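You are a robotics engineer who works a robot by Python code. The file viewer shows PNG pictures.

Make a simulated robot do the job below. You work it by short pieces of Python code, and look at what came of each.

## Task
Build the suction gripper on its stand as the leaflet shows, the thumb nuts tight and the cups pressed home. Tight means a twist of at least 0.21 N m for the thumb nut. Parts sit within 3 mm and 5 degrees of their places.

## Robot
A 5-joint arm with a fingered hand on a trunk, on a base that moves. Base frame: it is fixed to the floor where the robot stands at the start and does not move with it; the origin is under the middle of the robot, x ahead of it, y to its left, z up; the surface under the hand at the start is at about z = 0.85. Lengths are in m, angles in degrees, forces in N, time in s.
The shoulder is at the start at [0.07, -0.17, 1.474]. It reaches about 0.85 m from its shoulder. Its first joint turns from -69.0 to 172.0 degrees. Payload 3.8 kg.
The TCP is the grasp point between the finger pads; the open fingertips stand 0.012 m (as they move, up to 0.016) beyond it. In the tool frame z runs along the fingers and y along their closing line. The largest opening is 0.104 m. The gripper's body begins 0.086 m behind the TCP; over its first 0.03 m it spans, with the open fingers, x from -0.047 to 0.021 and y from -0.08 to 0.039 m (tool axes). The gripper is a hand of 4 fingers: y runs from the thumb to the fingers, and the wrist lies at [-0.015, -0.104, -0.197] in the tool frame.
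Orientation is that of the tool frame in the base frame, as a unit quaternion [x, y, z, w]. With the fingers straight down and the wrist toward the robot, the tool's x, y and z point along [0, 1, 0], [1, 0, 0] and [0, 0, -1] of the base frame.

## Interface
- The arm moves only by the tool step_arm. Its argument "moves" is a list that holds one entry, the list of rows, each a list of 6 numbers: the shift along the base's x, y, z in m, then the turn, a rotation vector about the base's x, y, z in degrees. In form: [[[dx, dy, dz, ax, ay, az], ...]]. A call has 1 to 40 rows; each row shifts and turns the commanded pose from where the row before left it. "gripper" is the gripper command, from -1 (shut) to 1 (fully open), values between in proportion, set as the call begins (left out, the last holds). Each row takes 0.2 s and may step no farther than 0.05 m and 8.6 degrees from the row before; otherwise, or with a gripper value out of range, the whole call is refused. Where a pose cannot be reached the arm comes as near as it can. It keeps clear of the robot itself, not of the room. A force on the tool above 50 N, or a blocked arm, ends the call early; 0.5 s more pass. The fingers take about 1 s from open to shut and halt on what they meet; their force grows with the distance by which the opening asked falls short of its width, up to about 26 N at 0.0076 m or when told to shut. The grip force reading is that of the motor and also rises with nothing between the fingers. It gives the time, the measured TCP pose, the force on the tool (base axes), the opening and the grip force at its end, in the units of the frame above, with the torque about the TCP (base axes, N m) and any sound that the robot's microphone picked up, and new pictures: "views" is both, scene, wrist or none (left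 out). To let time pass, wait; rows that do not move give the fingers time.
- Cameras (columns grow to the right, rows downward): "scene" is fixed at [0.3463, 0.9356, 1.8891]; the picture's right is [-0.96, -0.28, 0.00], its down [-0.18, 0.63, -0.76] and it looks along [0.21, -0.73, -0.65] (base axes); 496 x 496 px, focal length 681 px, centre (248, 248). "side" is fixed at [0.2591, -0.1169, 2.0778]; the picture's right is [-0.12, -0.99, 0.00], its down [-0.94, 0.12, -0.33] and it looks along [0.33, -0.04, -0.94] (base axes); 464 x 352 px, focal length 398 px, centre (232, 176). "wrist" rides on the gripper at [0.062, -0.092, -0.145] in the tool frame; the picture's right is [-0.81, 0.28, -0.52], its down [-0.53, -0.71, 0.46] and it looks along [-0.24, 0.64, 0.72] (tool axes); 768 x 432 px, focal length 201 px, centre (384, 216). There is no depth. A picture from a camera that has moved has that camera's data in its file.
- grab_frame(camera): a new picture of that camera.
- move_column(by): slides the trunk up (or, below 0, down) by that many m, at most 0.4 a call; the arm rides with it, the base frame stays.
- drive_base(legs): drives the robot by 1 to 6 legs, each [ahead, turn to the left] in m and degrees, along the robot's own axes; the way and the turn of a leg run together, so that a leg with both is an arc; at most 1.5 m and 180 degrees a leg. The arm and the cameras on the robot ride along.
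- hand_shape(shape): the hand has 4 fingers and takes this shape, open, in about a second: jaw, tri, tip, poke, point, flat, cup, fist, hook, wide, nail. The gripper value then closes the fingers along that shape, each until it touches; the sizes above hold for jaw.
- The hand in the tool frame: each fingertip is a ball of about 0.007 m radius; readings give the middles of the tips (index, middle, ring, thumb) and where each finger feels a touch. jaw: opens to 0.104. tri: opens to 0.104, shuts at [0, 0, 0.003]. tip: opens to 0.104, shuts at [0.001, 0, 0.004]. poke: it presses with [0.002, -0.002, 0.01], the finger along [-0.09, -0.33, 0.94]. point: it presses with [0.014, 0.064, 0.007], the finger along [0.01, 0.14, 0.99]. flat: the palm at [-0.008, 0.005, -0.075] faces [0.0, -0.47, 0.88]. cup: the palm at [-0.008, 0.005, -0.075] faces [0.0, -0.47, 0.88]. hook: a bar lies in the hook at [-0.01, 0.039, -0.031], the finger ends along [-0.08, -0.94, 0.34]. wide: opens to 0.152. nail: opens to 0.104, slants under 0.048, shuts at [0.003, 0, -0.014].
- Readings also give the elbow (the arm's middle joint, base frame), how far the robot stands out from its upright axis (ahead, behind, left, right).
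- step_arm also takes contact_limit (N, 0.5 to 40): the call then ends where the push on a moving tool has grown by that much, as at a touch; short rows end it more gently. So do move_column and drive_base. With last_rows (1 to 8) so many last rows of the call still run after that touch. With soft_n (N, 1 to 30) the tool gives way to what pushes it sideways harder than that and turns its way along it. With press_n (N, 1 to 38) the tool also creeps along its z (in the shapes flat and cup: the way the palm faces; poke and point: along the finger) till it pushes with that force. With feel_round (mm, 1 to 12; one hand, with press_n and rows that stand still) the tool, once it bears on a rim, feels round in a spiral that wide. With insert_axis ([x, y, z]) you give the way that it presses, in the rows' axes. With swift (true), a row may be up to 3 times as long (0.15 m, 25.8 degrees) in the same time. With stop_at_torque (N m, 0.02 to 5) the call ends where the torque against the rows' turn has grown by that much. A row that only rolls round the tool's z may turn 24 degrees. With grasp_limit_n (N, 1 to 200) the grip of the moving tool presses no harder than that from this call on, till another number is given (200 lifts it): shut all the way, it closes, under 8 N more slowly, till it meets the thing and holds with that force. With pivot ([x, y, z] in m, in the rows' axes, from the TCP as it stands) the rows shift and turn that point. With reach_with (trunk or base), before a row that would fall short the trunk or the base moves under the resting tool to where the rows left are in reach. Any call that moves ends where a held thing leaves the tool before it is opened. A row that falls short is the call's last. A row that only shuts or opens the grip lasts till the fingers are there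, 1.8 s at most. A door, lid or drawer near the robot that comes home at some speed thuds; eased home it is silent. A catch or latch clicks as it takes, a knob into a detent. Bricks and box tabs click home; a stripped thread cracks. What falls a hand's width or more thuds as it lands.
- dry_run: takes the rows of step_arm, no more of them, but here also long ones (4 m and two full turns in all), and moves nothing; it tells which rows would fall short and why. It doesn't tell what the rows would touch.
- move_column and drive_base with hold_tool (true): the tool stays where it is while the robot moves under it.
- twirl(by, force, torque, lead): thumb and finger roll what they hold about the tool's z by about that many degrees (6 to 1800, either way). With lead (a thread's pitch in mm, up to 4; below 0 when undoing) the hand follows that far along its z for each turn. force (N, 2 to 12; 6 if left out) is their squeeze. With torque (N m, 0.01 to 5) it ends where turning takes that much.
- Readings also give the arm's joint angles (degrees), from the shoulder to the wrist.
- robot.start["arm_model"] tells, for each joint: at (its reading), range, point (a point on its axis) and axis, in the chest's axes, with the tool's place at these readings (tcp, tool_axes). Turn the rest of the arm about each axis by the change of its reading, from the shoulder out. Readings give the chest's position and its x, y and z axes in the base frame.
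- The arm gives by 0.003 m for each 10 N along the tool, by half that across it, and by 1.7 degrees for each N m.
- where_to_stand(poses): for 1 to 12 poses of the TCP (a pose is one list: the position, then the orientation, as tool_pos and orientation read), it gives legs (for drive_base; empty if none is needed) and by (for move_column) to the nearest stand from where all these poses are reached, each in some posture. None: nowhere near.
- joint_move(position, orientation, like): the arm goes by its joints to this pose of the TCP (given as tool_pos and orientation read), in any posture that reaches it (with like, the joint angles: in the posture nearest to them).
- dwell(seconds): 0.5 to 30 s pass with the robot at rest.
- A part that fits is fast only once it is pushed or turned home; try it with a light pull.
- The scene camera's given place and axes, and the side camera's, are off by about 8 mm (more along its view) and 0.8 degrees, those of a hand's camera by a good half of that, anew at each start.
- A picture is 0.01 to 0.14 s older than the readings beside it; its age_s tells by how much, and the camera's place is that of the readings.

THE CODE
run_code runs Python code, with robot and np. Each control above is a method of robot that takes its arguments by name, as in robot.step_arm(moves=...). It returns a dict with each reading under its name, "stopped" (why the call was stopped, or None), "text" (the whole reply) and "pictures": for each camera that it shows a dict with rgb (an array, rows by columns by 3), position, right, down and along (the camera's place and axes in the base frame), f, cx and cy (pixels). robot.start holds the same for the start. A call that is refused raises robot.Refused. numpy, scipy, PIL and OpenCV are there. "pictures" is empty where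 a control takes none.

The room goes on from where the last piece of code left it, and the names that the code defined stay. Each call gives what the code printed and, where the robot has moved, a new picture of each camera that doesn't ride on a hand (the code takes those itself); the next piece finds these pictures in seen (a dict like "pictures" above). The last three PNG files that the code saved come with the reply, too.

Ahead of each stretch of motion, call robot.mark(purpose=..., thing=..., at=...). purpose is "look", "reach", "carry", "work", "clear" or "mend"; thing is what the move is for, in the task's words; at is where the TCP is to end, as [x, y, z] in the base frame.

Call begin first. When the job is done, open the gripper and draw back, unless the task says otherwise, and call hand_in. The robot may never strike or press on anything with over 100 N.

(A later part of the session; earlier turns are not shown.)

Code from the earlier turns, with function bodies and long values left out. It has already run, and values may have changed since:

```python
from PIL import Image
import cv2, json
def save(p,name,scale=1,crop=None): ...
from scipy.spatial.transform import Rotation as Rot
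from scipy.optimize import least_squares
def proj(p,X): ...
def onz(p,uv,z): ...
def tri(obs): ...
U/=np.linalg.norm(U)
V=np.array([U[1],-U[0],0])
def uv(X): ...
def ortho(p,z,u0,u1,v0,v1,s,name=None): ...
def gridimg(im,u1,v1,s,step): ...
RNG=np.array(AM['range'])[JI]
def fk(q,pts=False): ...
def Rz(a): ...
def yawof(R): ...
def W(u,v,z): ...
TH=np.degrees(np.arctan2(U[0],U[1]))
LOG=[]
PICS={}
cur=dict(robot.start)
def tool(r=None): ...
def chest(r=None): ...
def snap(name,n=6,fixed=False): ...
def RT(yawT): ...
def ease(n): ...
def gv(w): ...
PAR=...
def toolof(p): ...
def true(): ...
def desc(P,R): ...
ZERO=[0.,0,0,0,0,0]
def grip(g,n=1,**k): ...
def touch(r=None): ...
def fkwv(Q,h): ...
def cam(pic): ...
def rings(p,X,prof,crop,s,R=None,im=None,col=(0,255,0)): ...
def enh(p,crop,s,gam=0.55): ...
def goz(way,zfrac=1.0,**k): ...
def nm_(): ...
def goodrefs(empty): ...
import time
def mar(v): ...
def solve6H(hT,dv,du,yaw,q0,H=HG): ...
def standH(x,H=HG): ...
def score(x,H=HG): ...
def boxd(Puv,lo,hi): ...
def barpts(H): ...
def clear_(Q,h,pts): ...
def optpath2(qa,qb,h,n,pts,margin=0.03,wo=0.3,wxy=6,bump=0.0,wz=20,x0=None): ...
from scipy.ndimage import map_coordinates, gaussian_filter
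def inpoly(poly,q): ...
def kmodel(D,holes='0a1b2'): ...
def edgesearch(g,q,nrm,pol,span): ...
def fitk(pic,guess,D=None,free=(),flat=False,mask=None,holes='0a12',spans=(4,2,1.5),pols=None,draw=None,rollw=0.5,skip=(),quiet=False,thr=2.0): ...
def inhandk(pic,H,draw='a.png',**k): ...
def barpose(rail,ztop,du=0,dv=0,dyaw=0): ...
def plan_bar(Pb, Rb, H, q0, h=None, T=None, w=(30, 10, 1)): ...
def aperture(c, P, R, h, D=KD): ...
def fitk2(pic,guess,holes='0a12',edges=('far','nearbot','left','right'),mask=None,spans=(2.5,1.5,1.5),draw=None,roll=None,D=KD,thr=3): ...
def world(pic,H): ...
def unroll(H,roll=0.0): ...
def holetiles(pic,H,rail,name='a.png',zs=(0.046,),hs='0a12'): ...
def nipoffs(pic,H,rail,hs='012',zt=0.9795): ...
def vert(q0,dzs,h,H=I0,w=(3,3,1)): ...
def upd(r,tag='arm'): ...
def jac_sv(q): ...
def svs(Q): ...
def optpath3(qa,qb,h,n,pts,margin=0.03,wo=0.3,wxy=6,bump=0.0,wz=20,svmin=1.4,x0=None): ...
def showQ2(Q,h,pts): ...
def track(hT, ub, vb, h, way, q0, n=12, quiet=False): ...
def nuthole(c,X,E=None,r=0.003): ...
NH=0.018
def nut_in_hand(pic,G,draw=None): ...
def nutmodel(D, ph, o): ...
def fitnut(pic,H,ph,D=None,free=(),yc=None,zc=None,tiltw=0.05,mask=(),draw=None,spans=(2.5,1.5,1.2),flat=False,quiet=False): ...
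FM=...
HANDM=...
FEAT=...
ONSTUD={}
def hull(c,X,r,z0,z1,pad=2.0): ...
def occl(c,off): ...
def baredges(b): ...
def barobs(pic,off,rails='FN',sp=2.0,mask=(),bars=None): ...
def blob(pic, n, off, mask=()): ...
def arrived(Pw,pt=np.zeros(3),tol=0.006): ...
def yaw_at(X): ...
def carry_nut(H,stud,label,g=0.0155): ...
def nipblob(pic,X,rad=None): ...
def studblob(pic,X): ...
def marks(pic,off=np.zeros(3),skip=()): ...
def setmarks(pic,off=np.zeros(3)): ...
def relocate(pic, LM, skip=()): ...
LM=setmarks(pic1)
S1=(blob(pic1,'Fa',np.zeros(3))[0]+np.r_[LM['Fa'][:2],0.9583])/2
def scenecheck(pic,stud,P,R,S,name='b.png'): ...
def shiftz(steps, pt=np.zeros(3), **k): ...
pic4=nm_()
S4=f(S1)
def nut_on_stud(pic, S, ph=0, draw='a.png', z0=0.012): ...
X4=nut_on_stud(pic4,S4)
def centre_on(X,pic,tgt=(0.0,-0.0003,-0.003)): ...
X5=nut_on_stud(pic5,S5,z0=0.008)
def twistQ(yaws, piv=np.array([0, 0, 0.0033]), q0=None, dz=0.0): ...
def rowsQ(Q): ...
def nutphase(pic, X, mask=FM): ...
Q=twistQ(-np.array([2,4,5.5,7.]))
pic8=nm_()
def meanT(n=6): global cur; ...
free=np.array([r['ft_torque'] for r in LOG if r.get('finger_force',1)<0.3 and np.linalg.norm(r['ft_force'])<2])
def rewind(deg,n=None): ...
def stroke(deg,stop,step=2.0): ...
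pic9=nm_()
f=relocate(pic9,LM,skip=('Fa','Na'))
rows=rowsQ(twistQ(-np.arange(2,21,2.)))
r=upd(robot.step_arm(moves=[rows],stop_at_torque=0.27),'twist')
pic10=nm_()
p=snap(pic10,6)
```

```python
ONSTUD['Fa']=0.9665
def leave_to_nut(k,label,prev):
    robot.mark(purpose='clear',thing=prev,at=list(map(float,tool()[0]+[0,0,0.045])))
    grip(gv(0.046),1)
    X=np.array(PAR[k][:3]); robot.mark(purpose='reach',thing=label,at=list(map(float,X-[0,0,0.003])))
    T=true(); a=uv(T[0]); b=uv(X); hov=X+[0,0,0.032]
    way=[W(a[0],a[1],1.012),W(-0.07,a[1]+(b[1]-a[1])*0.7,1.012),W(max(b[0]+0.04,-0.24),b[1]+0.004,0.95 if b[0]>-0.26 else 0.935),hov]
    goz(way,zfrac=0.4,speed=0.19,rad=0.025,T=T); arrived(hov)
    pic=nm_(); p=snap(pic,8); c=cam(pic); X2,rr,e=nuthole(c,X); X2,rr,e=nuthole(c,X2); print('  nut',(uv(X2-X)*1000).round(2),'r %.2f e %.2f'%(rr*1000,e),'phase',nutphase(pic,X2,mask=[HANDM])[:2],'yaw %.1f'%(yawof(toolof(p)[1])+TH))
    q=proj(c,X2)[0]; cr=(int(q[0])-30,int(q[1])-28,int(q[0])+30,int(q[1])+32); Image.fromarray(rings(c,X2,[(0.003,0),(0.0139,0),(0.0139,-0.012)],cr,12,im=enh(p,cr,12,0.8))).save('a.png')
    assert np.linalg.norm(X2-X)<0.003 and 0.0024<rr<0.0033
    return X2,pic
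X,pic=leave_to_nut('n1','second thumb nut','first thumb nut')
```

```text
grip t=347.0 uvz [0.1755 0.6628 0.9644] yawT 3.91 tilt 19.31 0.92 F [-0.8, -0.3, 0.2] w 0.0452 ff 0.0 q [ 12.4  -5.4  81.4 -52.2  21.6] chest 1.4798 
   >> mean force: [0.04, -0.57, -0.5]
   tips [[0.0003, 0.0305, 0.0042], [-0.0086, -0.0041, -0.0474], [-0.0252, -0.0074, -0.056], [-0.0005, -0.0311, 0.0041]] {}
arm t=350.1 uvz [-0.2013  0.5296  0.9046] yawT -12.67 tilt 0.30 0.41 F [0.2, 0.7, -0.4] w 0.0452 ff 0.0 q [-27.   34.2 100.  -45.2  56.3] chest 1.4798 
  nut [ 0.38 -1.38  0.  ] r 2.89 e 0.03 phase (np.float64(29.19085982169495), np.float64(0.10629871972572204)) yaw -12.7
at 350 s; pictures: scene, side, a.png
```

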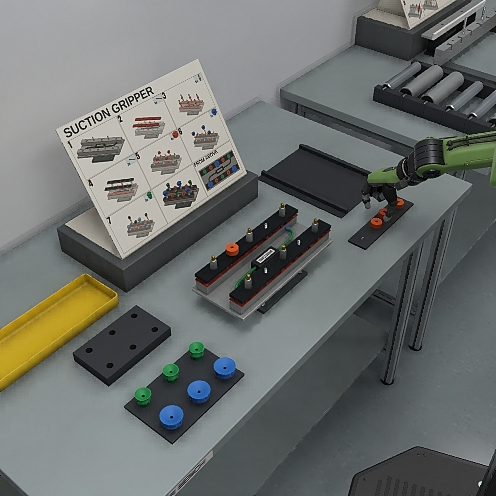

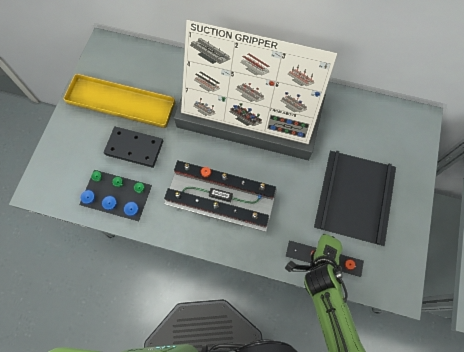

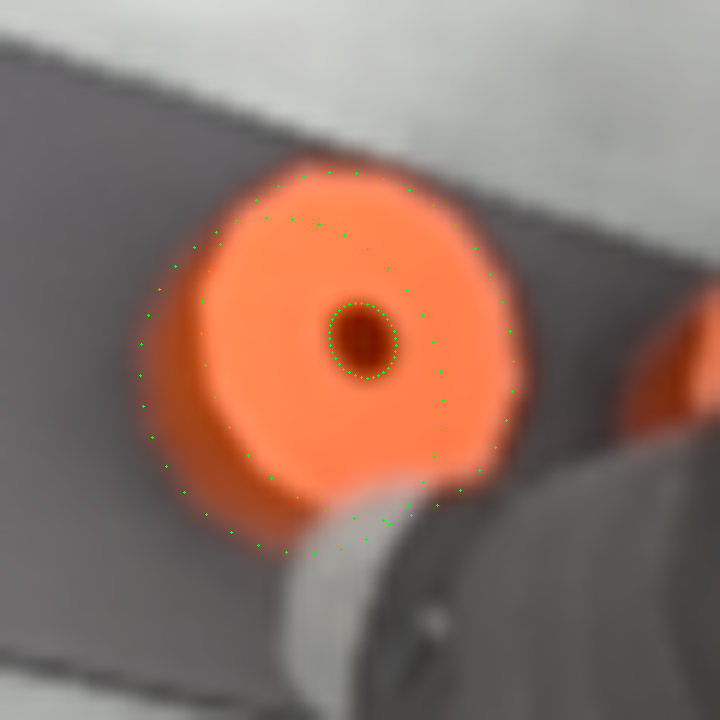

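```python
def hold_pose(pic,H=None,ph=2.0,draw='a.png'):
    # the hole's ray, cut where the pinch's middle lies
    p=PICS[pic]; c=cam(pic); Pt,Rt=toolof(p); G=nut_in_hand(pic,np.array([0.001,0,-0.003]) if H is None else H[0])
    o=Rt.T@(c['position']-Pt); d=G-o; G2=o+d*(YC-o[1])/d[1]
    Hf,ph,_,_=fitnut(pic,(G2,np.eye(3)),ph,yc=YC,mask=FM,draw=draw); print('  top in tool',(G2*1000).round(2)); return (G2,np.eye(3))
YC=0.0002
def pinch_nut(X,pic):
    goz([X+[0,0,0.018],X],zfrac=0.5,n=4,T=toolof(PICS[pic]),pt=np.array([0.0,-0.0002,-0.0025]),rad=0.008)
    grip(gv(0.016),3)
    pic=nm_(); snap(pic,6); return hold_pose(pic,draw=None)
def to_stud(H,stud,label):
    carry_nut(H,stud,label,g=None)
    pic=nm_(); p=snap(pic,8,True); H=hold_pose(pic,H); c=cam(pic); LM=setmarks(pic)
    for n,Xl in LM.items(): print('   ',n,((uv(Xl)-FEAT[n])[:2]*1000).round(2),end='')
    b=blob(pic,stud,np.r_[LM[stud][:2]-W(*FEAT[stud])[:2],0]); S=(b[0]+np.r_[LM[stud][:2],0.9583])/2; print('\n  stud',((uv(b[0])-FEAT[stud])[:2]*1000).round(2),'e %.2f'%b[1]); save(p,'b.png',2)
    return H,LM,S,pic
Hn=pinch_nut(X,pic)
Hn,LM,S1,pic1=to_stud(Hn,'Fb','second thumb nut')
```

```text
arm t=351.3 uvz [-0.2008  0.5299  0.8701] yawT -10.37 tilt -0.50 -0.27 F [0.6, 0.9, -0.2] w 0.0452 ff 0.1 q [-23.8  30.3  91.9 -39.5  49.8] chest 1.4798 
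grip t=353.0 uvz [-0.2013  0.5299  0.87  ] yawT -10.37 tilt -0.50 -0.27 F [0.2, -0.1, 0.1] w 0.0204 ff 15.0 q [-23.8  30.4  91.9 -39.4  49.8] chest 1.4798 
   >> mean force: [-0.09, 0.31, -0.06]
   tips [[0.0012, 0.0147, 0.0042], [-0.0079, -0.0028, -0.0558], [-0.0249, -0.005, -0.0645], [-0.0001, -0.0199, 0.0024]] {'touch': [[0.0015, 0.0111, 0.0036], None, None, [-0.0007, -0.0154, 0.0032]]}
  nut hole in tool [-1.3  -0.27 -3.  ] r 2.97 e 0.04
  nut [-0.34 -1.53 -4.96] tilt [-1.1 -0.2] ph -0 {'ridge': (8, -0.04, 0.04), 'bot': (9, -0.16, 0.16), 'top': (13, -0.06, 0.14), 'hole': (18, 0.03, 0.06)} {} cost 0.76
  top in tool [-1.64  0.2  -2.27]
arm t=355.7 uvz [0.0485 0.6659 0.9952] yawT 11.46 tilt -0.15 0.18 F [0.1, 0.7, 0.0] w 0.02 ff 13.9 q [  9.2   5.8  95.5 -68.    9.6] chest 1.4798 
   touch [[0.0023, 0.0118, 0.0045], None, None, [0.0014, -0.0133, 0.0029]] {}
  nut hole in tool [-0.64  0.59 -2.27] r 2.95 e 0.07
  nut [-0.28  0.2  -2.77] tilt [ 0.5 -0.5] ph -0 {'bot': (9, 0.04, 0.14), 'ridge': (8, -0.25, 0.25), 'top': (12, 0.21, 0.25), 'hole': (18, -0.07, 0.19)} {} cost 1.08
  top in tool [-0.36  0.2  -2.87]
    F0 [-0.54 -0.02]    F1 [-0.86 -0.46]    Fb [-1.39 -1.62]    Na [-0.43 -0.77]    N1 [-1.95 -1.73]    Nb [-1.33 -0.78]    N2 [-2.07 -1.31]
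  stud [-1.33 -1.08] e 0.06
at 356 s; pictures: scene, side, a.png, b.png
```

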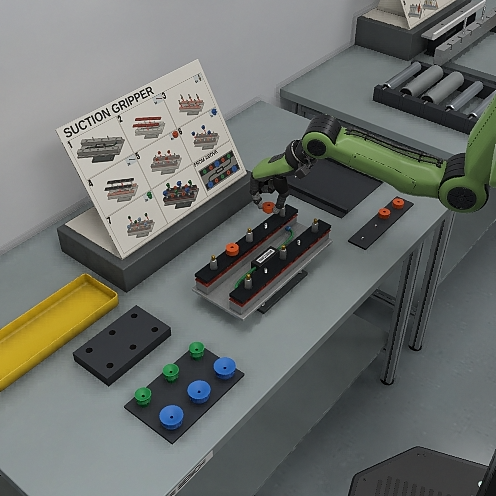

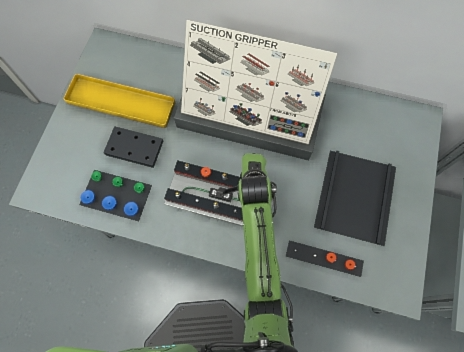

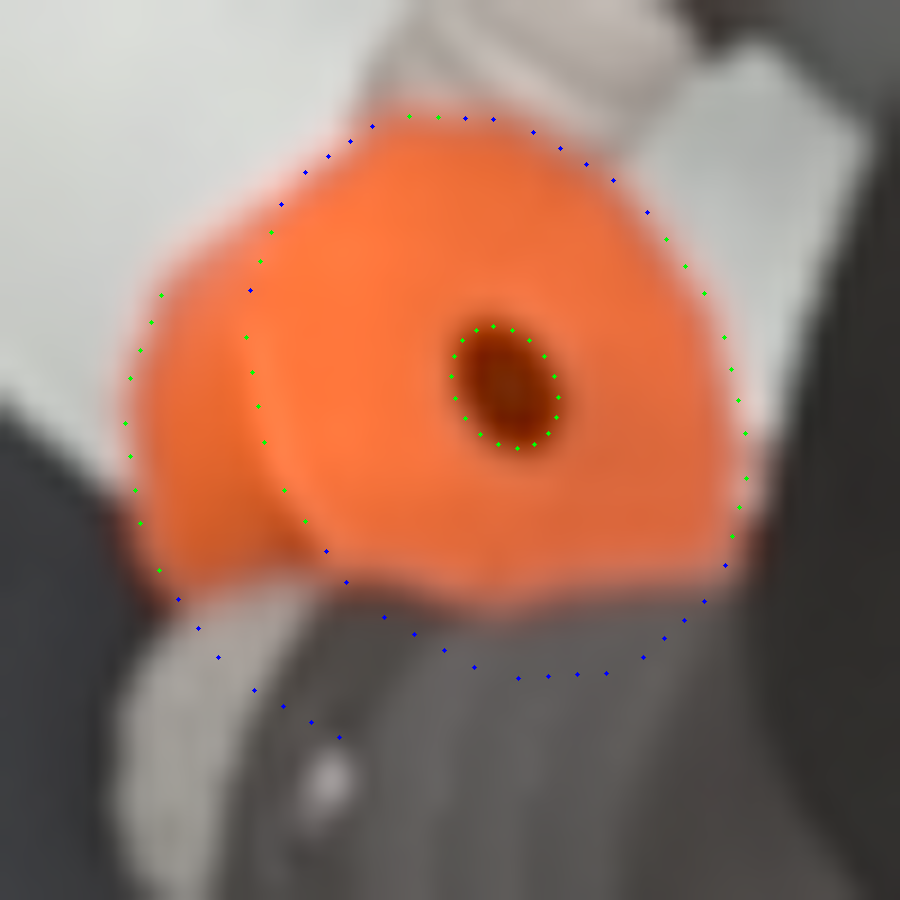

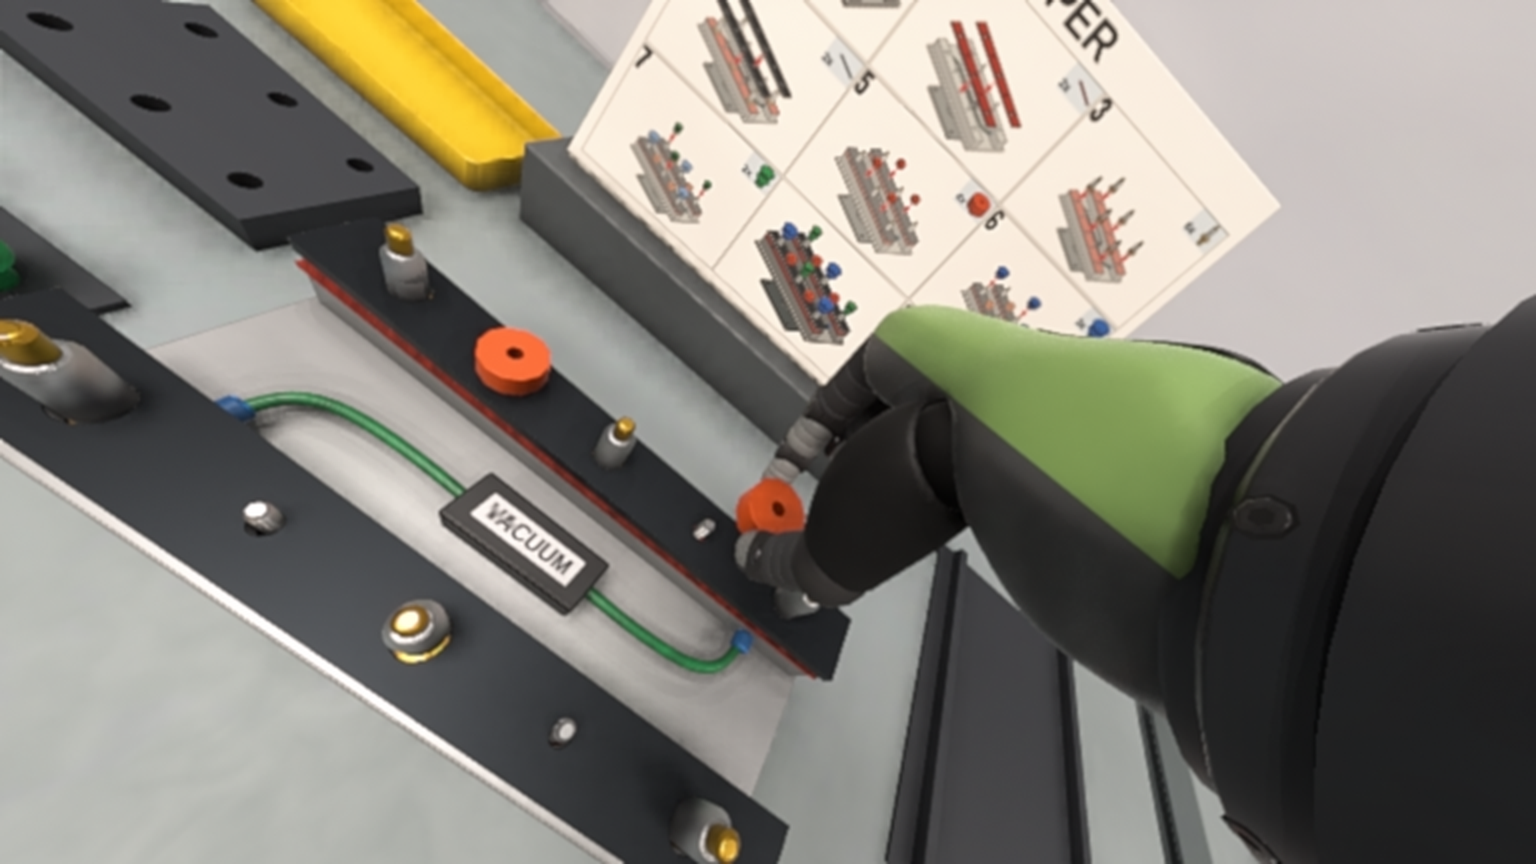

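```python
def set_nut(H,LM,S1,pic1,stud):
    hub=H[0]+H[1][:,2]*NH
    goz([S1+[0,0,0.010],S1+[0,0,0.003]],zfrac=0.7,n=5,rad=0.004,T=toolof(PICS[pic1]),pt=hub,ax=H[1][:,2]); touch()
    pic=nm_(); p=snap(pic,8,True); S2=relocate(pic,LM,skip=(stud,))(S1)
    G=nut_in_hand(pic,H[0]); H=(G,H[1]); P,R=world(pic,H); d=uv(S2-(P+R[:,2]*NH))*1000; print('  stud-hub',d.round(2)); scenecheck(pic,stud,P,R,S2)
    assert np.abs(d[:2]).max()<3.5 and -5.5<d[2]<-1
    shiftz([(d[0],d[1],-0.5)]+[(d[0],d[1],z) for z in np.linspace(-1.8,d[2]-7.5,7)],pt=hub,contact_limit=2.5); touch()
    pic=nm_(); p=snap(pic,8,True); S3=relocate(pic,LM,skip=(stud,))(S1)
    G=nut_in_hand(pic,H[0]); P,R=world(pic,(G,H[1])); print('  top-stud by grip',(uv(P-S3)*1000).round(2)); X=nut_on_stud(pic,S3)
    return X,S3,pic
Hn=(np.array([-0.0003,0.0001,-0.003]),np.eye(3))
X3,S3,pic3=set_nut(Hn,LM,S1,pic1,'Fb')
```

```text
arm t=357.2 uvz [0.0625 0.6606 0.9768] yawT 14.14 tilt 0.06 -0.25 F [0.7, 0.2, 0.1] w 0.0207 ff 16.0 q [  9.1   4.   91.8 -64.4   6.6] chest 1.4798 
   touch [[0.0021, 0.0119, 0.0038], None, None, [0.0004, -0.0142, 0.0016]] {}
  relocate {'F0': [0.21, 0.36], 'F1': [0.25, 0.04], 'Na': [-0.51, 0.06], 'N1': [-0.95, -3.98], 'Nb': [0.56, -0.02]} off [ 0.25  0.09 -0.89] yaw 0.07
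  nut hole in tool [-0.68  0.16 -3.  ] r 3.02 e 0.06
  stud-hub [-0.14  0.27 -2.44]
shift t=359.0 uvz [0.0612 0.6607 0.9698] yawT 14.14 tilt 0.06 -0.25 F [0.2, -1.1, 1.1] w 0.0217 ff 17.8 q [  9.    4.   90.9 -63.4   6.6] chest 1.4797 STOP:stopped in row 6: the force on the tool changed by as much as was asked; the commanded pose now lies on the row's line, as far along as the tool got
   touch [[0.0008, 0.0118, 0.0041], None, None, [0.0017, -0.014, 0.0021]] {}
  relocate {'F0': [0.12, 0.35], 'F1': [0.29, 0.02], 'Na': [-0.31, 0.2], 'N1': [-0.8, -4.44], 'Nb': [0.61, -0.07]} off [1.43 0.64 0.89] yaw 0.01
  nut hole in tool [-0.65  0.11 -3.  ] r 3.00 e 0.04
  top-stud by grip [ 0.01 -0.34 15.51]
  nut top over stud top 15.10, off axis [-0.11 -0.04] r 3.03 e 0.04 in tool [-0.84  0.37 -2.59]
at 359 s; pictures: scene, side, b.png, a.png
```

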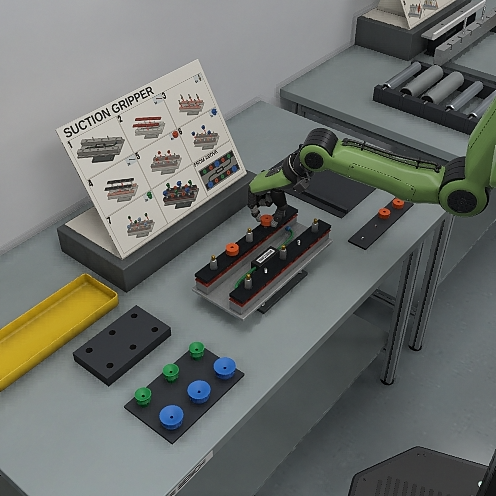

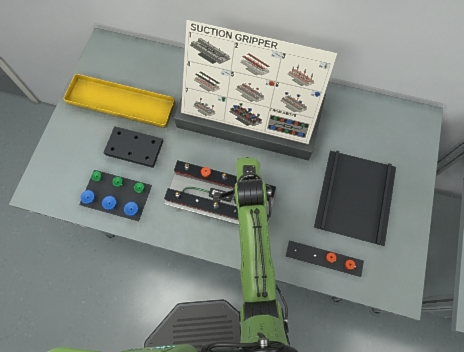

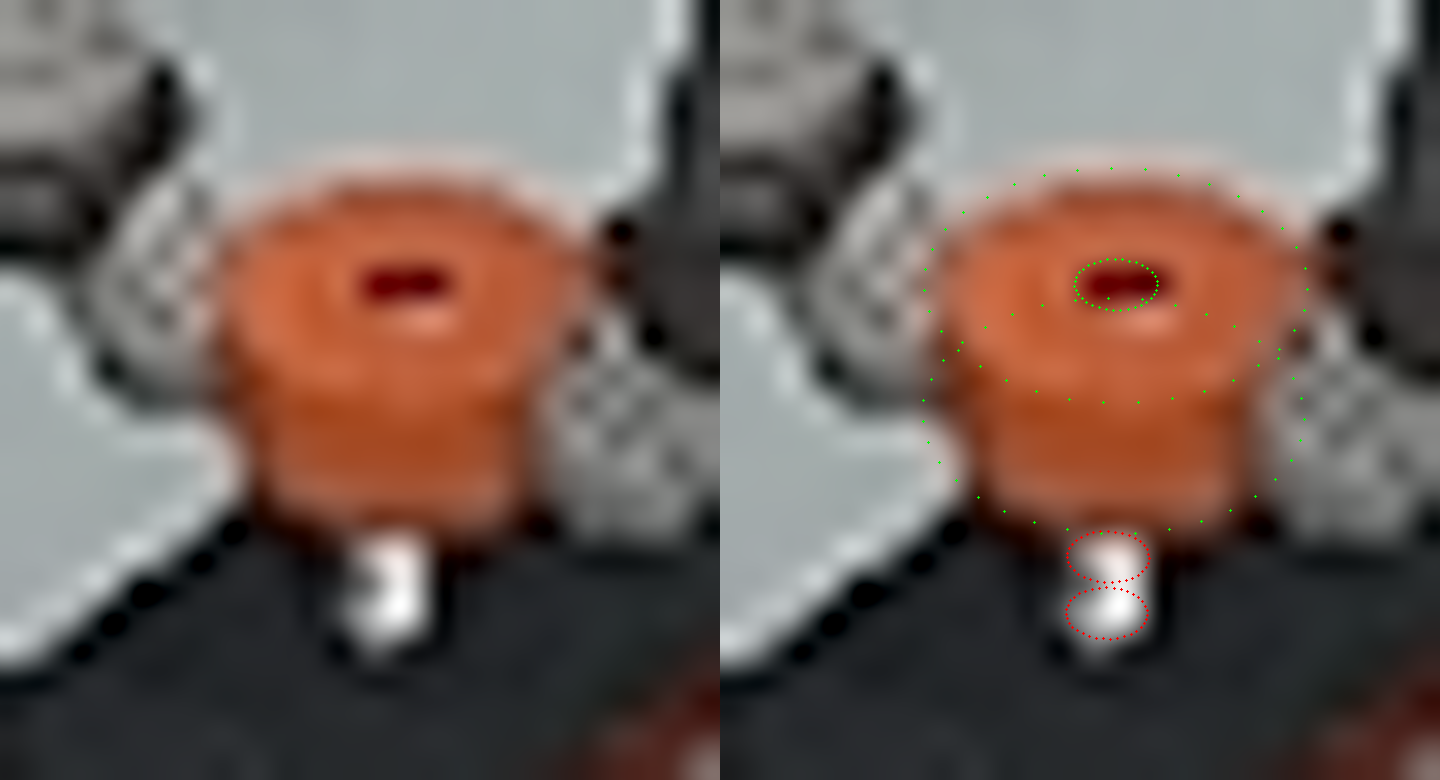

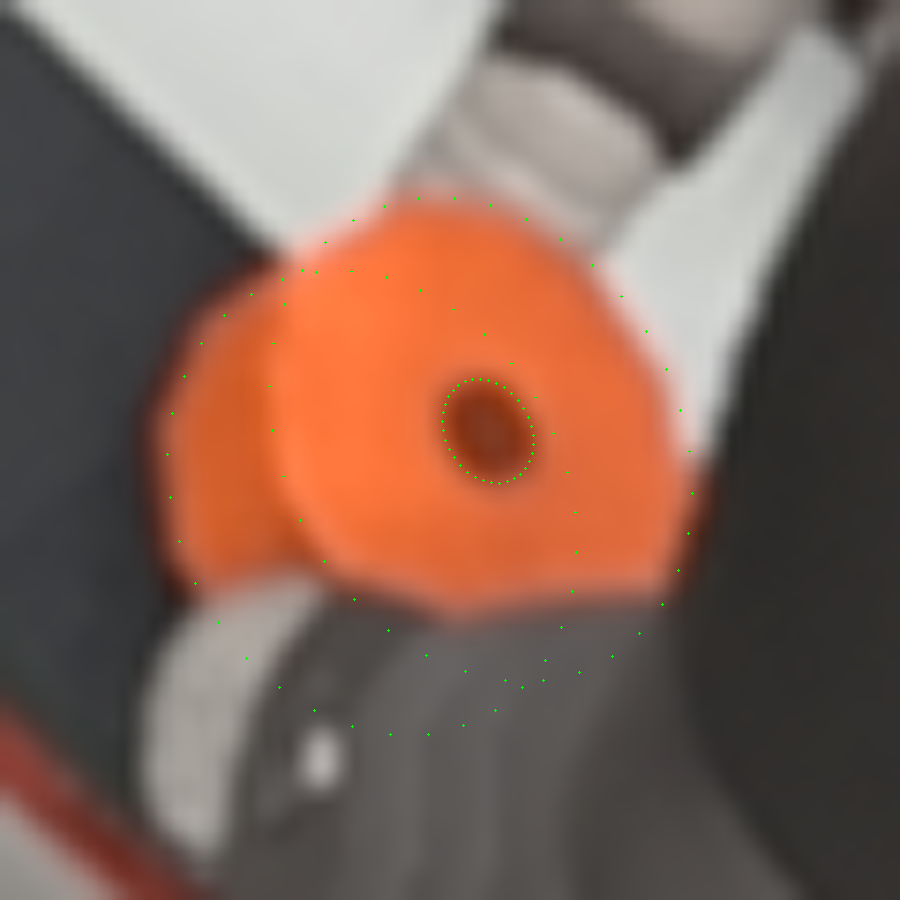

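```python
robot.mark(purpose='work',thing='second thumb nut',at=list(map(float,tool()[0]-[0,0,0.007])))
r=robot.twirl(by=360,force=6,lead=1.25); upd(r,'twirl')
pic4=nm_(); p=snap(pic4,8,True); S4=relocate(pic4,LM,skip=('Fb','N1'))(S1); X4=nut_on_stud(pic4,S4,z0=0.013); scenecheck(pic4,'Fb',X4,RT(0),S4)
```

```text
twirl t=379.5 uvz [0.0617 0.6616 0.9694] yawT 14.14 tilt 0.06 -0.25 F [0.0, 0.4, -1.0] w 0.0326 ff 0.1 q [  9.    4.   90.6 -63.2   6.6] chest 1.4798 STOP:it turns too hard, or the strokes slip, at about 0.00 N m
   >> fingers rolled: 355.0
   >> strokes: 10
  relocate {'F0': [0.03, 0.2], 'F1': [0.07, -0.05], 'Na': [-0.43, 0.0], 'Nb': [0.11, -0.08]} off [ 2.48  0.52 -1.82] yaw -0.06
Traceback (most recent call last):
  File "code166", line 3, in <module>
    pic4=nm_(); p=snap(pic4,8,True); S4=relocate(pic4,LM,skip=('Fb','N1'))(S1); X4=nut_on_stud(pic4,S4,z0=0.013); scenecheck(pic4,'Fb',X4,RT(0),S4)
                                                                                   ~~~~~~~~~~~^^^^^^^^^^^^^^^^^^
  File "code155", line 10, in nut_on_stud
    X2,rr,e=best; d=X2-c['position']; d/=d[2]; t=-((X2-S)[:2]@d[:2])/(d[:2]@d[:2]); X3=X2+d*t
    ^^^^^^^
TypeError: cannot unpack non-iterable NoneType object
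at 379 s; pictures: scene, side
```

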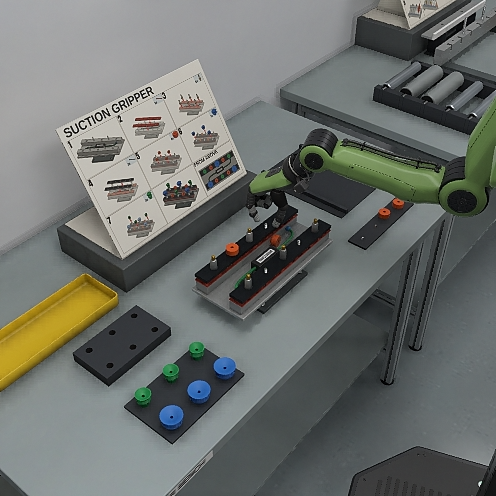

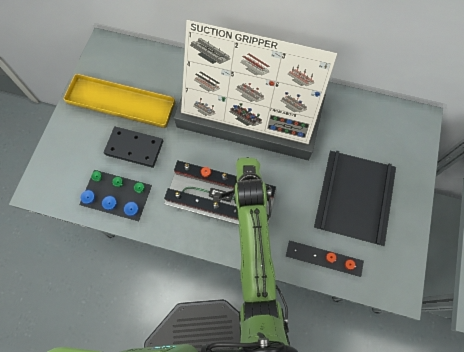

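```python
print(r['text'])
save(p,'b.png',2)
Image.fromarray(np.hstack([enh(p,(290,250,400,360),8,0.8),enh(p['sc'],(250,210,305,265),16,0.8)])).save('a.png')
```

```text
t: 379.5
tool_pos: [0.6338, -0.1997, 0.9694]
orientation: [0.759, 0.652, -0.001, -0.002]
ft_force: [0.0, 0.4, -1.0]
ft_torque: [-0.01, 0.03, 0.0]
gripper_width: 0.0326
finger_force: 0.1
shape: tip
fingertips: [[0.0037, 0.0202, 0.0041], [-0.0077, -0.0033, -0.0514], [-0.0251, -0.005, -0.0601], [-0.0017, -0.0238, 0.0026]]
joint angles: [9.0, 4.0, 0.0, 90.6, 0.0, -63.2, 6.6]
elbow: [0.2456, -0.1814, 1.1481]
trunk travel left (down, up): [-0.931, 0.009]
robot x, y, heading: [0.1026, 0.0183, -2.8]
stands out: [0.589, 0.272, 0.309, 0.309]
chest position: [0.1026, 0.0181, 1.4798]
chest axes: [[0.9988, -0.0493, 0.0], [0.0493, 0.9988, 0.0001], [0.0, -0.0001, 1.0]]
fingers rolled: 355.0
strokes: 10
stopped: it turns too hard, or the strokes slip, at about 0.00 N m
at 379 s; pictures: b.png, a.png
```

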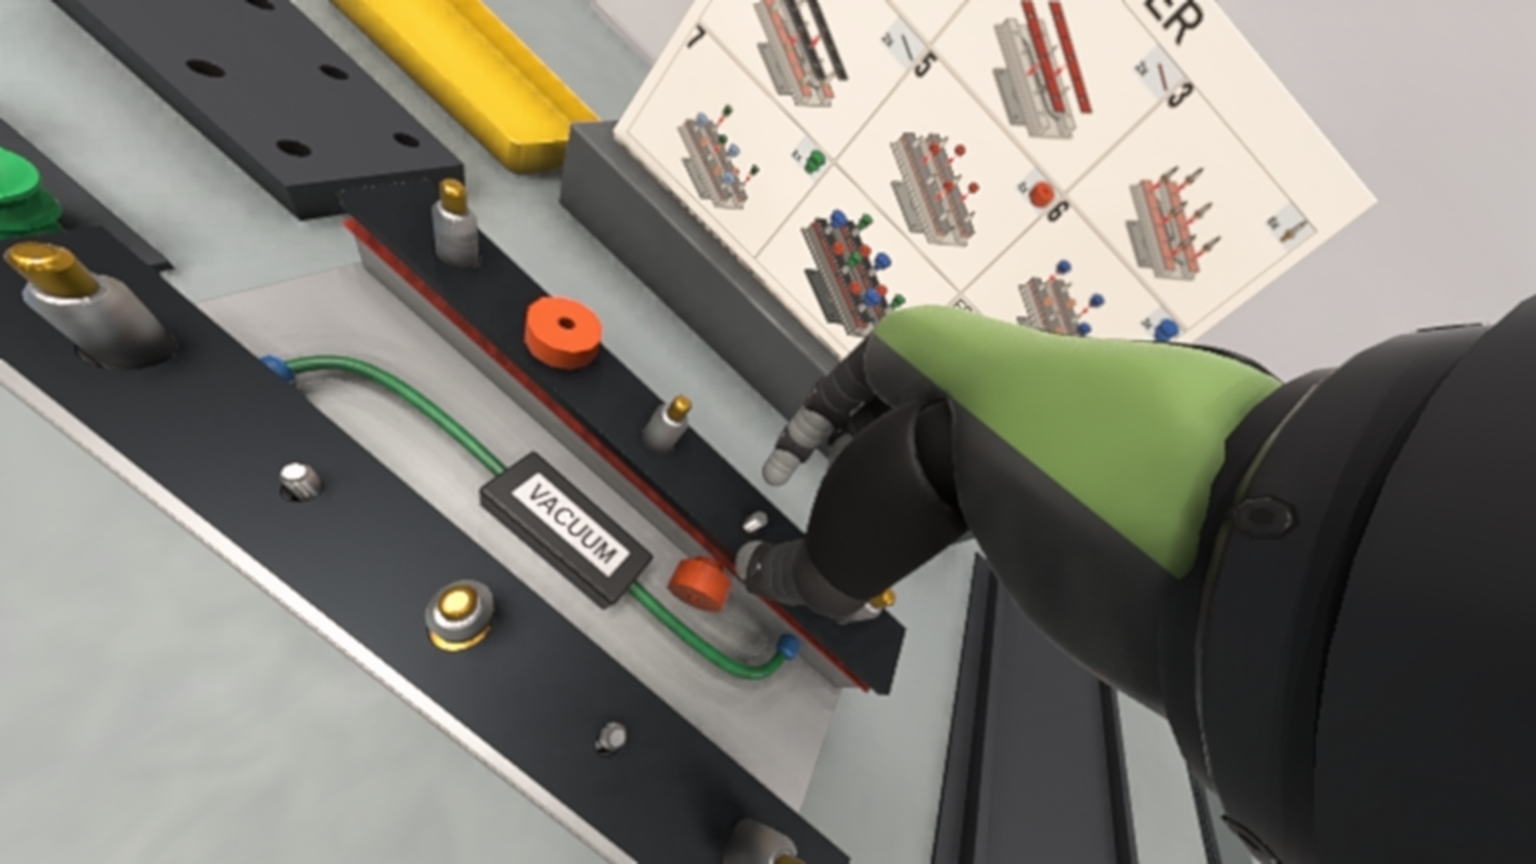

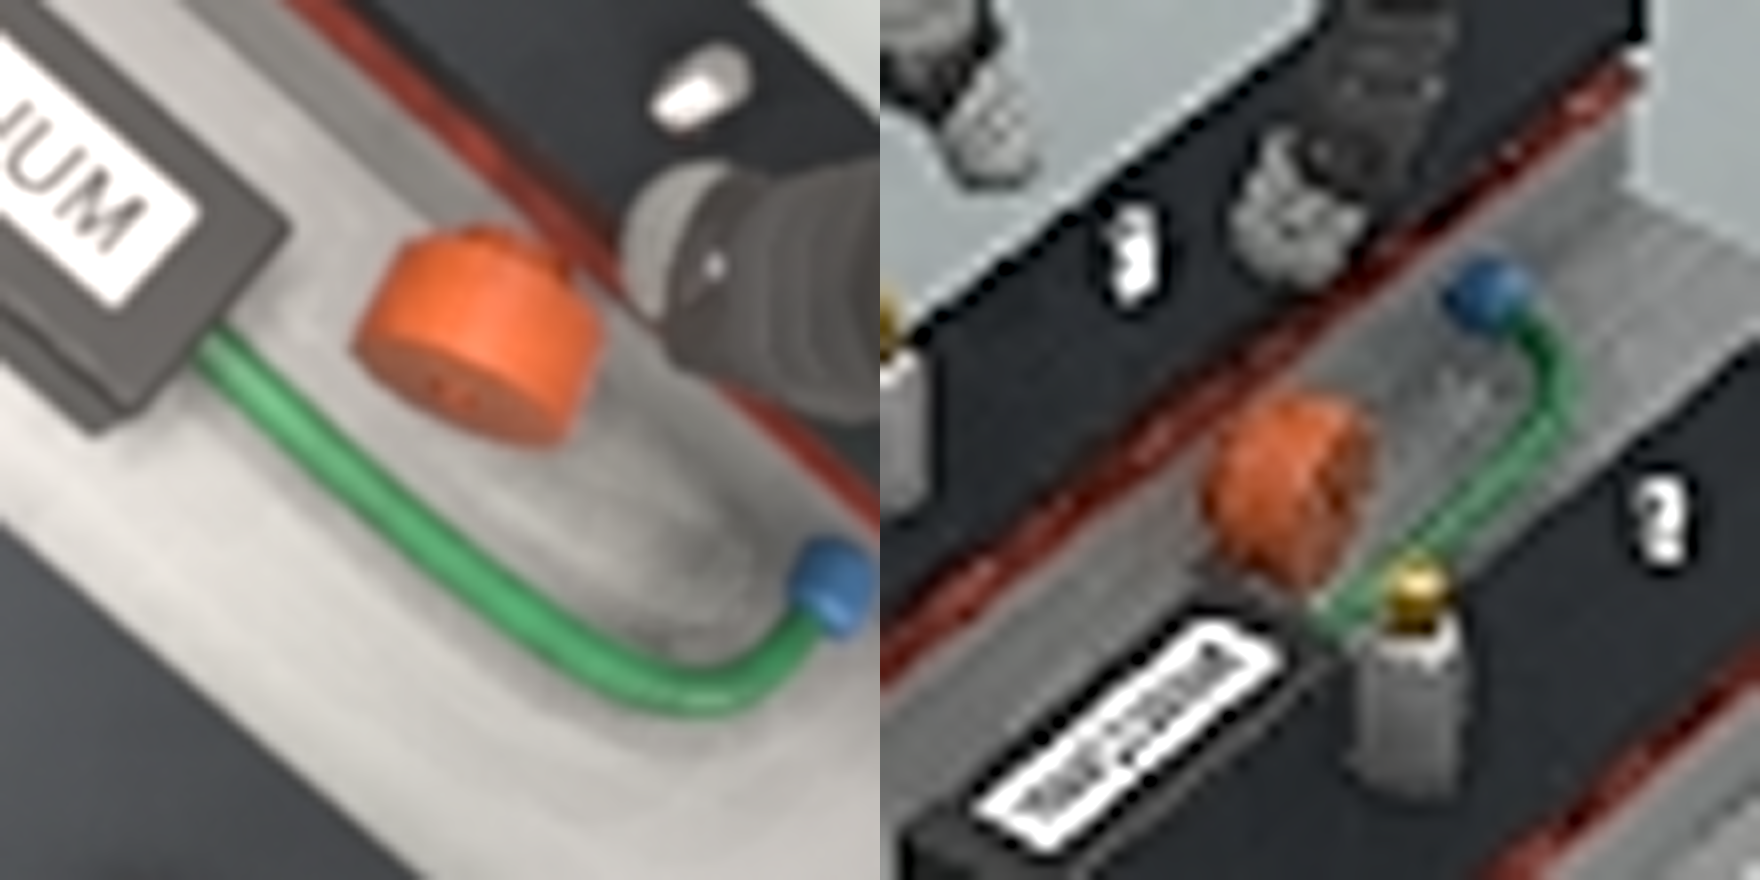

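```python
picD=pic4; offD=S4-W(*FEAT['Fb']); print(uv(offD))
def nutwire(P,a,rh=0.008,hh=0.006):
    a=a/np.linalg.norm(a); e1=np.cross(a,[0,0,1.]); e1/=np.linalg.norm(e1); e2=np.cross(a,e1); th=np.linspace(0,6.283,49)
    C=np.cos(th)[:,None]*e1+np.sin(th)[:,None]*e2
    return [P+C*0.003,P+C*0.0137,P+a*0.012+C*0.0137,P+a*0.012+C*rh,P+a*(0.012+hh)+C*rh]
def silh(c,P,a,shape,sc,cr,rh=0.008,hh=0.006):
    w=nutwire(P,a,rh,hh); m=np.zeros(shape,np.uint8)
    for A,B in ((w[1],w[2]),(w[3],w[4])):
        q=(proj(c,np.vstack([A,B]))-cr[:2])*sc; cv2.fillConvexPoly(m,(cv2.convexHull(q.astype(np.float32))*16).astype(np.int32),255,cv2.LINE_AA,4)
    return m.astype(np.float32)/255
def orange(f32): 
    g=(f32[...,0]-0.5*(f32[...,1]+f32[...,2]))/(f32[...,0]+15); return np.clip((g-0.08)/0.42,0,1)
p=PICS[picD]; c=cam(picD); cs=cam('sc')
crw=(328,272,372,314); crs=(264,228,288,252)
Ow=orange(p['f32'])[crw[1]:crw[3],crw[0]:crw[2]]; Os=orange(p['sc']['f32'])[crs[1]:crs[3],crs[0]:crs[2]]
# leave out the red strip
yy,xx=np.mgrid[crw[1]:crw[3],crw[0]:crw[2]]+0.5; Ww=((yy-250)*8-((xx-290)*8-290)*0.85>28).astype(float)
yy,xx=np.mgrid[crs[1]:crs[3],crs[0]:crs[2]]+0.5; Ws=((yy-210)*16>690-(xx-250)*16*0.8+12).astype(float)
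def render(x):
    P=W(*x[:3]/1000); a=np.cos(np.radians(x[4]))*(np.cos(np.radians(x[3]))*V+np.sin(np.radians(x[3]))*U)-np.sin(np.radians(x[4]))*np.array([0,0,1.])
    out=[]
    for cc,cr,off in ((c,crw,offD),(cs,crs,np.zeros(3))):
        h_,w_=cr[3]-cr[1],cr[2]-cr[0]; m=silh(cc,P+off,a,(h_*8,w_*8),8,np.array(cr),x[5]/1000,0.006); out.append(gaussian_filter(cv2.resize(m,(w_,h_),interpolation=cv2.INTER_AREA),0.6))
    return out,P,a
def f(x):
    (a,b),_,_=render(x); return np.r_[((a-Ow)*Ww).ravel(),((b-Os)*Ws).ravel()*1.5]
X0=tri([c,cs],[(349.5,292.5),(275.5,240.5)]) if False else None
best=None
for z0 in (926,930):
    x0=np.array([uv(onz(c,np.array([347.,299]),z0/1000)-offD)[0]*1000,uv(onz(c,np.array([347.,299]),z0/1000)-offD)[1]*1000,z0,15,0,8.]); 
    s=least_squares(lambda d:f(x0+d-100),np.full(6,100.),diff_step=0.002); x=x0+s.x-100; print(x.round(1),s.cost)
    if best is None or s.cost<best[1]: best=(x,s.cost)
xD=best[0]; _,PD,aD=render(xD)
I=enh(p,(290,250,400,360),8,0.8); I2=enh(p['sc'],(250,210,305,265),16,0.8)
for w in nutwire(PD,aD,xD[5]/1000):
    for q in proj(c,w+offD): cv2.circle(I,tuple(((q-[290,250])*8).astype(int)),1,(0,255,0),-1)
    for q in proj(cs,w): cv2.circle(I2,tuple(((q-[250,210])*16).astype(int)),1,(0,255,0),-1)
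Image.fromarray(np.hstack([I,I2])).save('a.png')
cc=dict(c); cc['position']=c['position']-offD; cc['f32']=p['f32']; cc['rgb']=p['rgb']
Image.fromarray(gridimg(ortho(cc,0.9285,-0.04,0.17,0.55,0.69,0.00014),0.17,0.69,0.00014,0.01)).save('b.png')
```

```text
[ 0.0011 -0.0009 -0.0018]
[ 59.6 630.  923.1  10.3  -0.3   7. ] 10.706615121556663
[ 59.5 630.  923.   10.4  -0.4   7.1] 10.706263977171579
at 379 s; pictures: a.png, b.png
```

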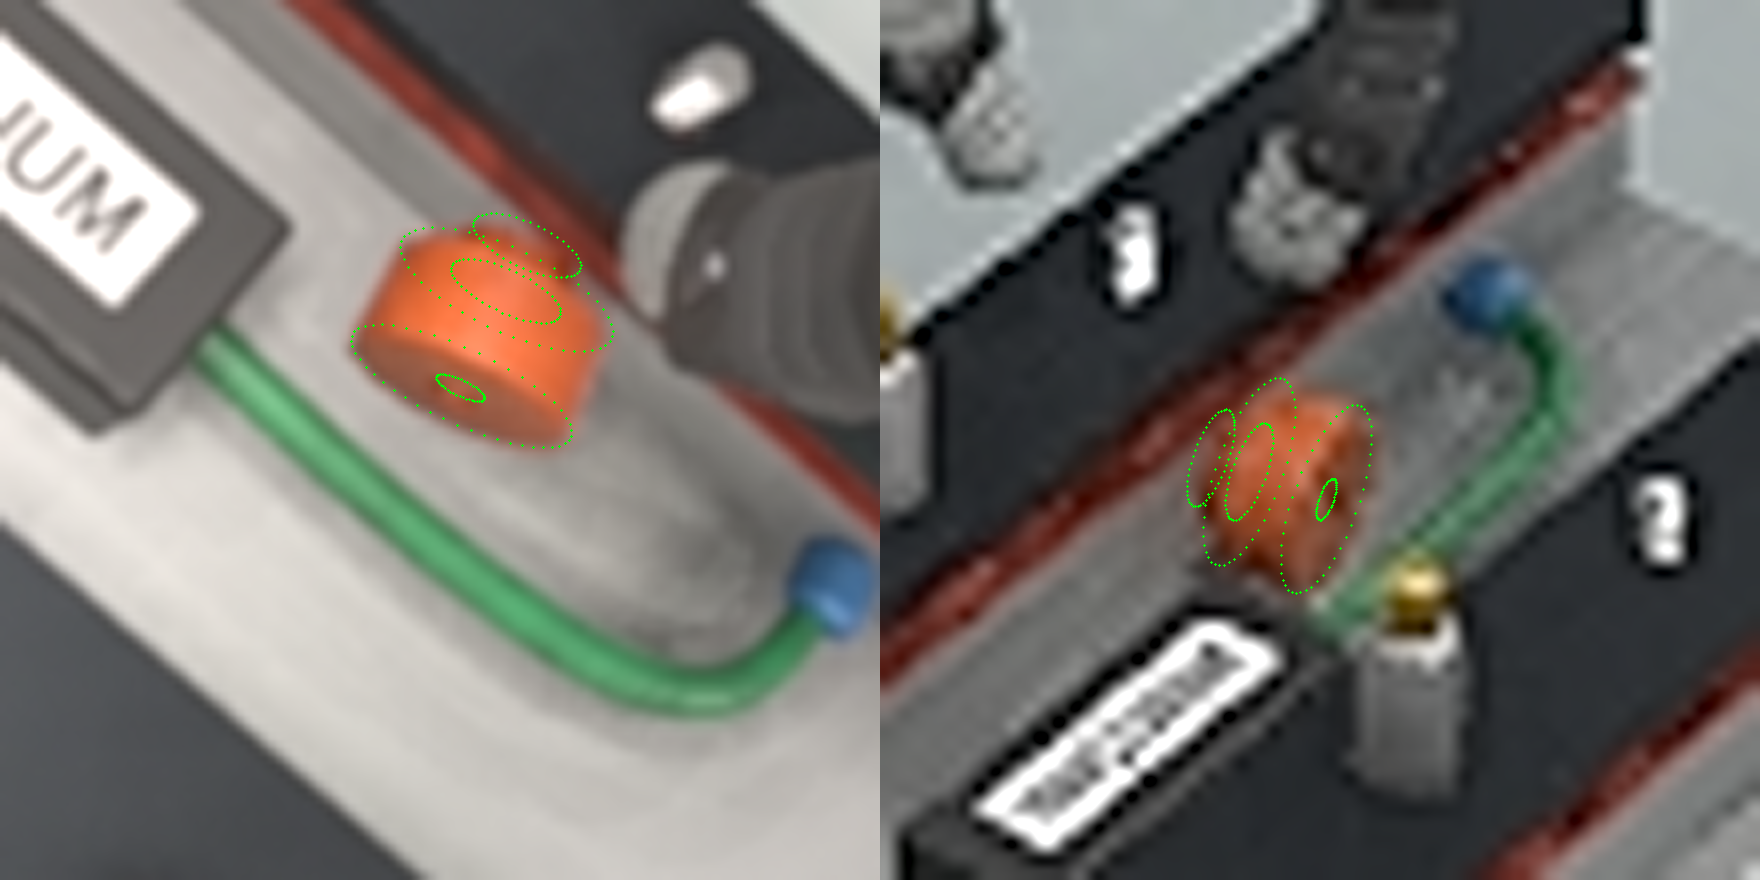

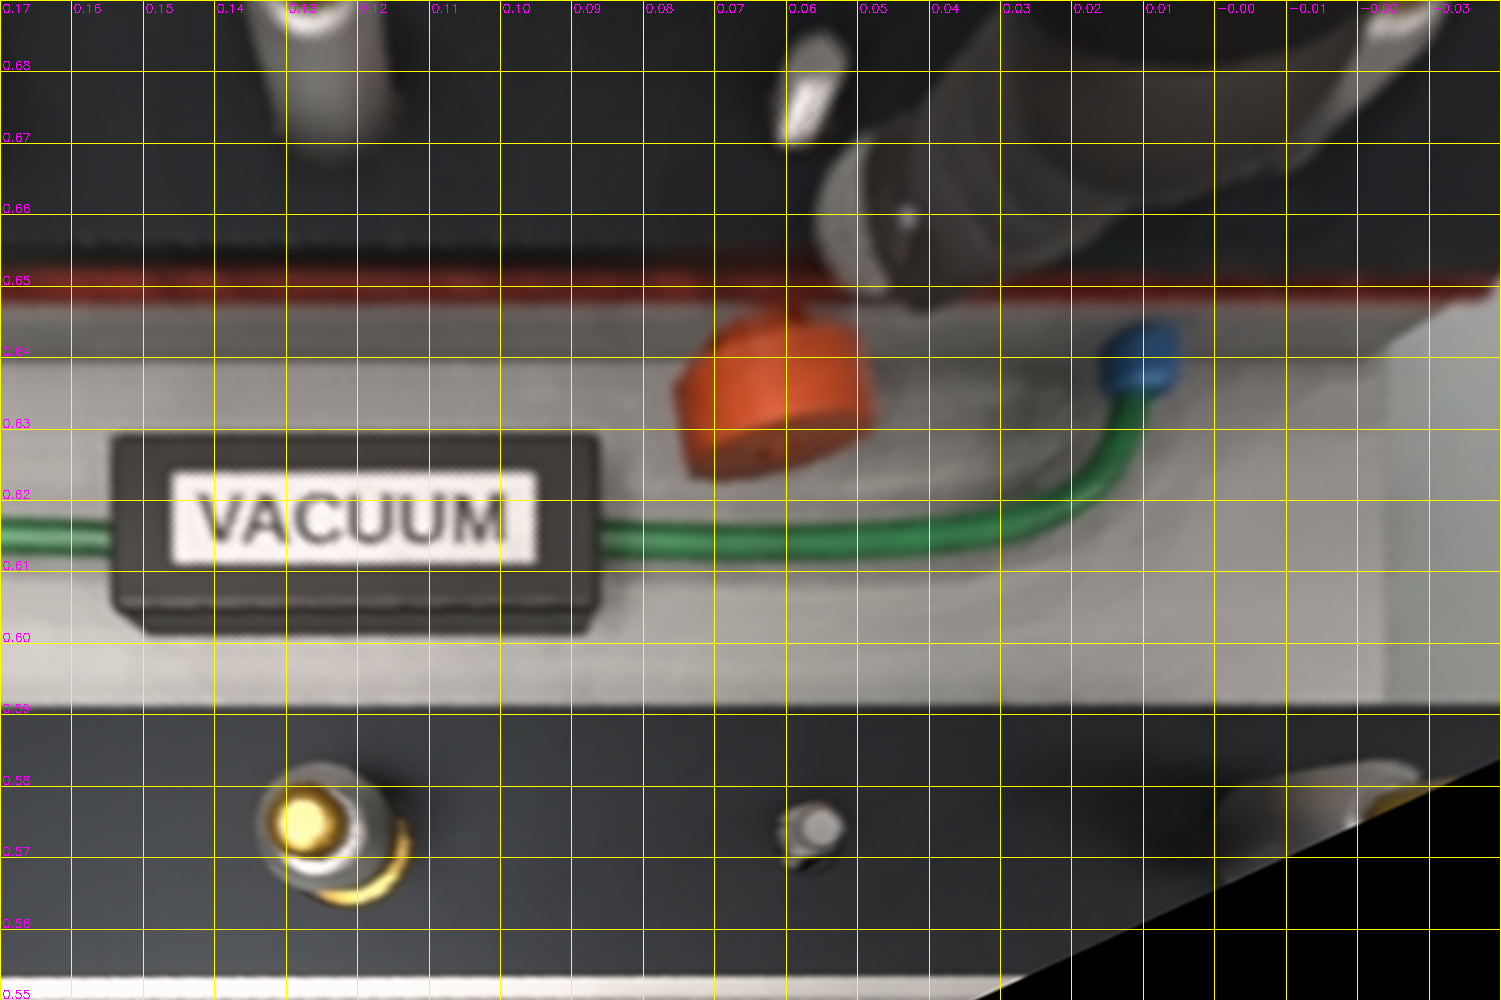

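```python
def Rpose(yawT,tilt=0,roll=0):
    # tilt>0: tool x points up; roll>0: tool y points up
    return RT(yawT)@Rot.from_rotvec(np.radians([0,tilt,0])).as_matrix()@Rot.from_rotvec(np.radians([-roll,0,0])).as_matrix()
print(desc(np.zeros(3),Rpose(-85,10,3)))
def solveR(hT,ub,vb,Puv,R,q0):
    Rb=Rz(hT); Rt=Rz(TH)@R
    def f(x):
        t,Rr=fk(x[:5]); return np.r_[(Rb@t-np.array([Puv[1]-vb,Puv[0]-ub,Puv[2]-x[5]]))*1000,Rot.from_matrix(Rb@Rr@Rt.T).as_rotvec()*300]
    s=least_squares(f,np.r_[q0,1.35],bounds=(np.r_[RNG[:,0],0.9],np.r_[RNG[:,1],1.487])); return s.x,np.sqrt(2*s.cost)
Pp=(0.060,0.634,0.934); t0=time.time()
for yw,tl in ((-85,8),(-75,8)):
  print('yaw',yw)
  for ub,vb in ((0.056,0.088),(0.056,0.0),(0.056,0.15),(0.15,0.09),(0.25,0.09),(0.35,0.09),(0.45,0.09),(0.55,0.09)):
    out=[]
    for hT in range(-30,100,10):
        for q0 in ((10,35,90,-95,100),(-30,50,100,-70,130)):
            x,e=solveR(hT,ub,vb,Pp,Rpose(yw,tl),q0)
            if e<1: out.append((hT,x[:5].round(0).tolist(),round(x[5],3),round(min((x[:5]-RNG[:,0]).min(),(RNG[:,1]-x[:5]).min())))); break
    print(' ',ub,vb,out)
print(time.time()-t0)
```

```text
uvz [0. 0. 0.] yawT -85.52 tilt 10.00 2.95
yaw -85
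  0.056 0.088 []
  0.056 0.0 []
  0.056 0.15 []
  0.15 0.09 []
  0.25 0.09 []
  0.35 0.09 [(20, [5.0, 38.0, 106.0, -113.0, 104.0], np.float64(1.328), 2)]
  0.45 0.09 [(10, [13.0, 38.0, 98.0, -105.0, 91.0], np.float64(1.308), 10), (20, [-0.0, 38.0, 74.0, -77.0, 107.0], np.float64(1.48), 38)]
  0.55 0.09 [(10, [12.0, 38.0, 64.0, -71.0, 91.0], np.float64(1.448), 44)]
yaw -75
  0.056 0.088 []
  0.056 0.0 []
  0.056 0.15 [(60, [-18.0, 30.0, 107.0, -112.0, 141.0], np.float64(1.456), 3)]
  0.15 0.09 [(50, [-14.0, 34.0, 94.0, -97.0, 131.0], np.float64(1.485), 18)]
  0.25 0.09 [(30, [-3.0, 38.0, 113.0, -114.0, 108.0], np.float64(1.342), 1), (40, [-15.0, 36.0, 92.0, -89.0, 123.0], np.float64(1.487), 26)]
  0.35 0.09 [(20, [-1.0, 38.0, 104.0, -101.0, 99.0], np.float64(1.366), 14)]
  0.45 0.09 [(10, [7.0, 36.0, 93.0, -89.0, 87.0], np.float64(1.372), 26)]
  0.55 0.09 [(0, [20.0, 34.0, 80.0, -82.0, 71.0], np.float64(1.347), 33), (10, [12.0, 36.0, 57.0, -57.0, 84.0], np.float64(1.487), 55)]
14.078906059265137
at 379 s; pictures: none, as the robot has not moved
```

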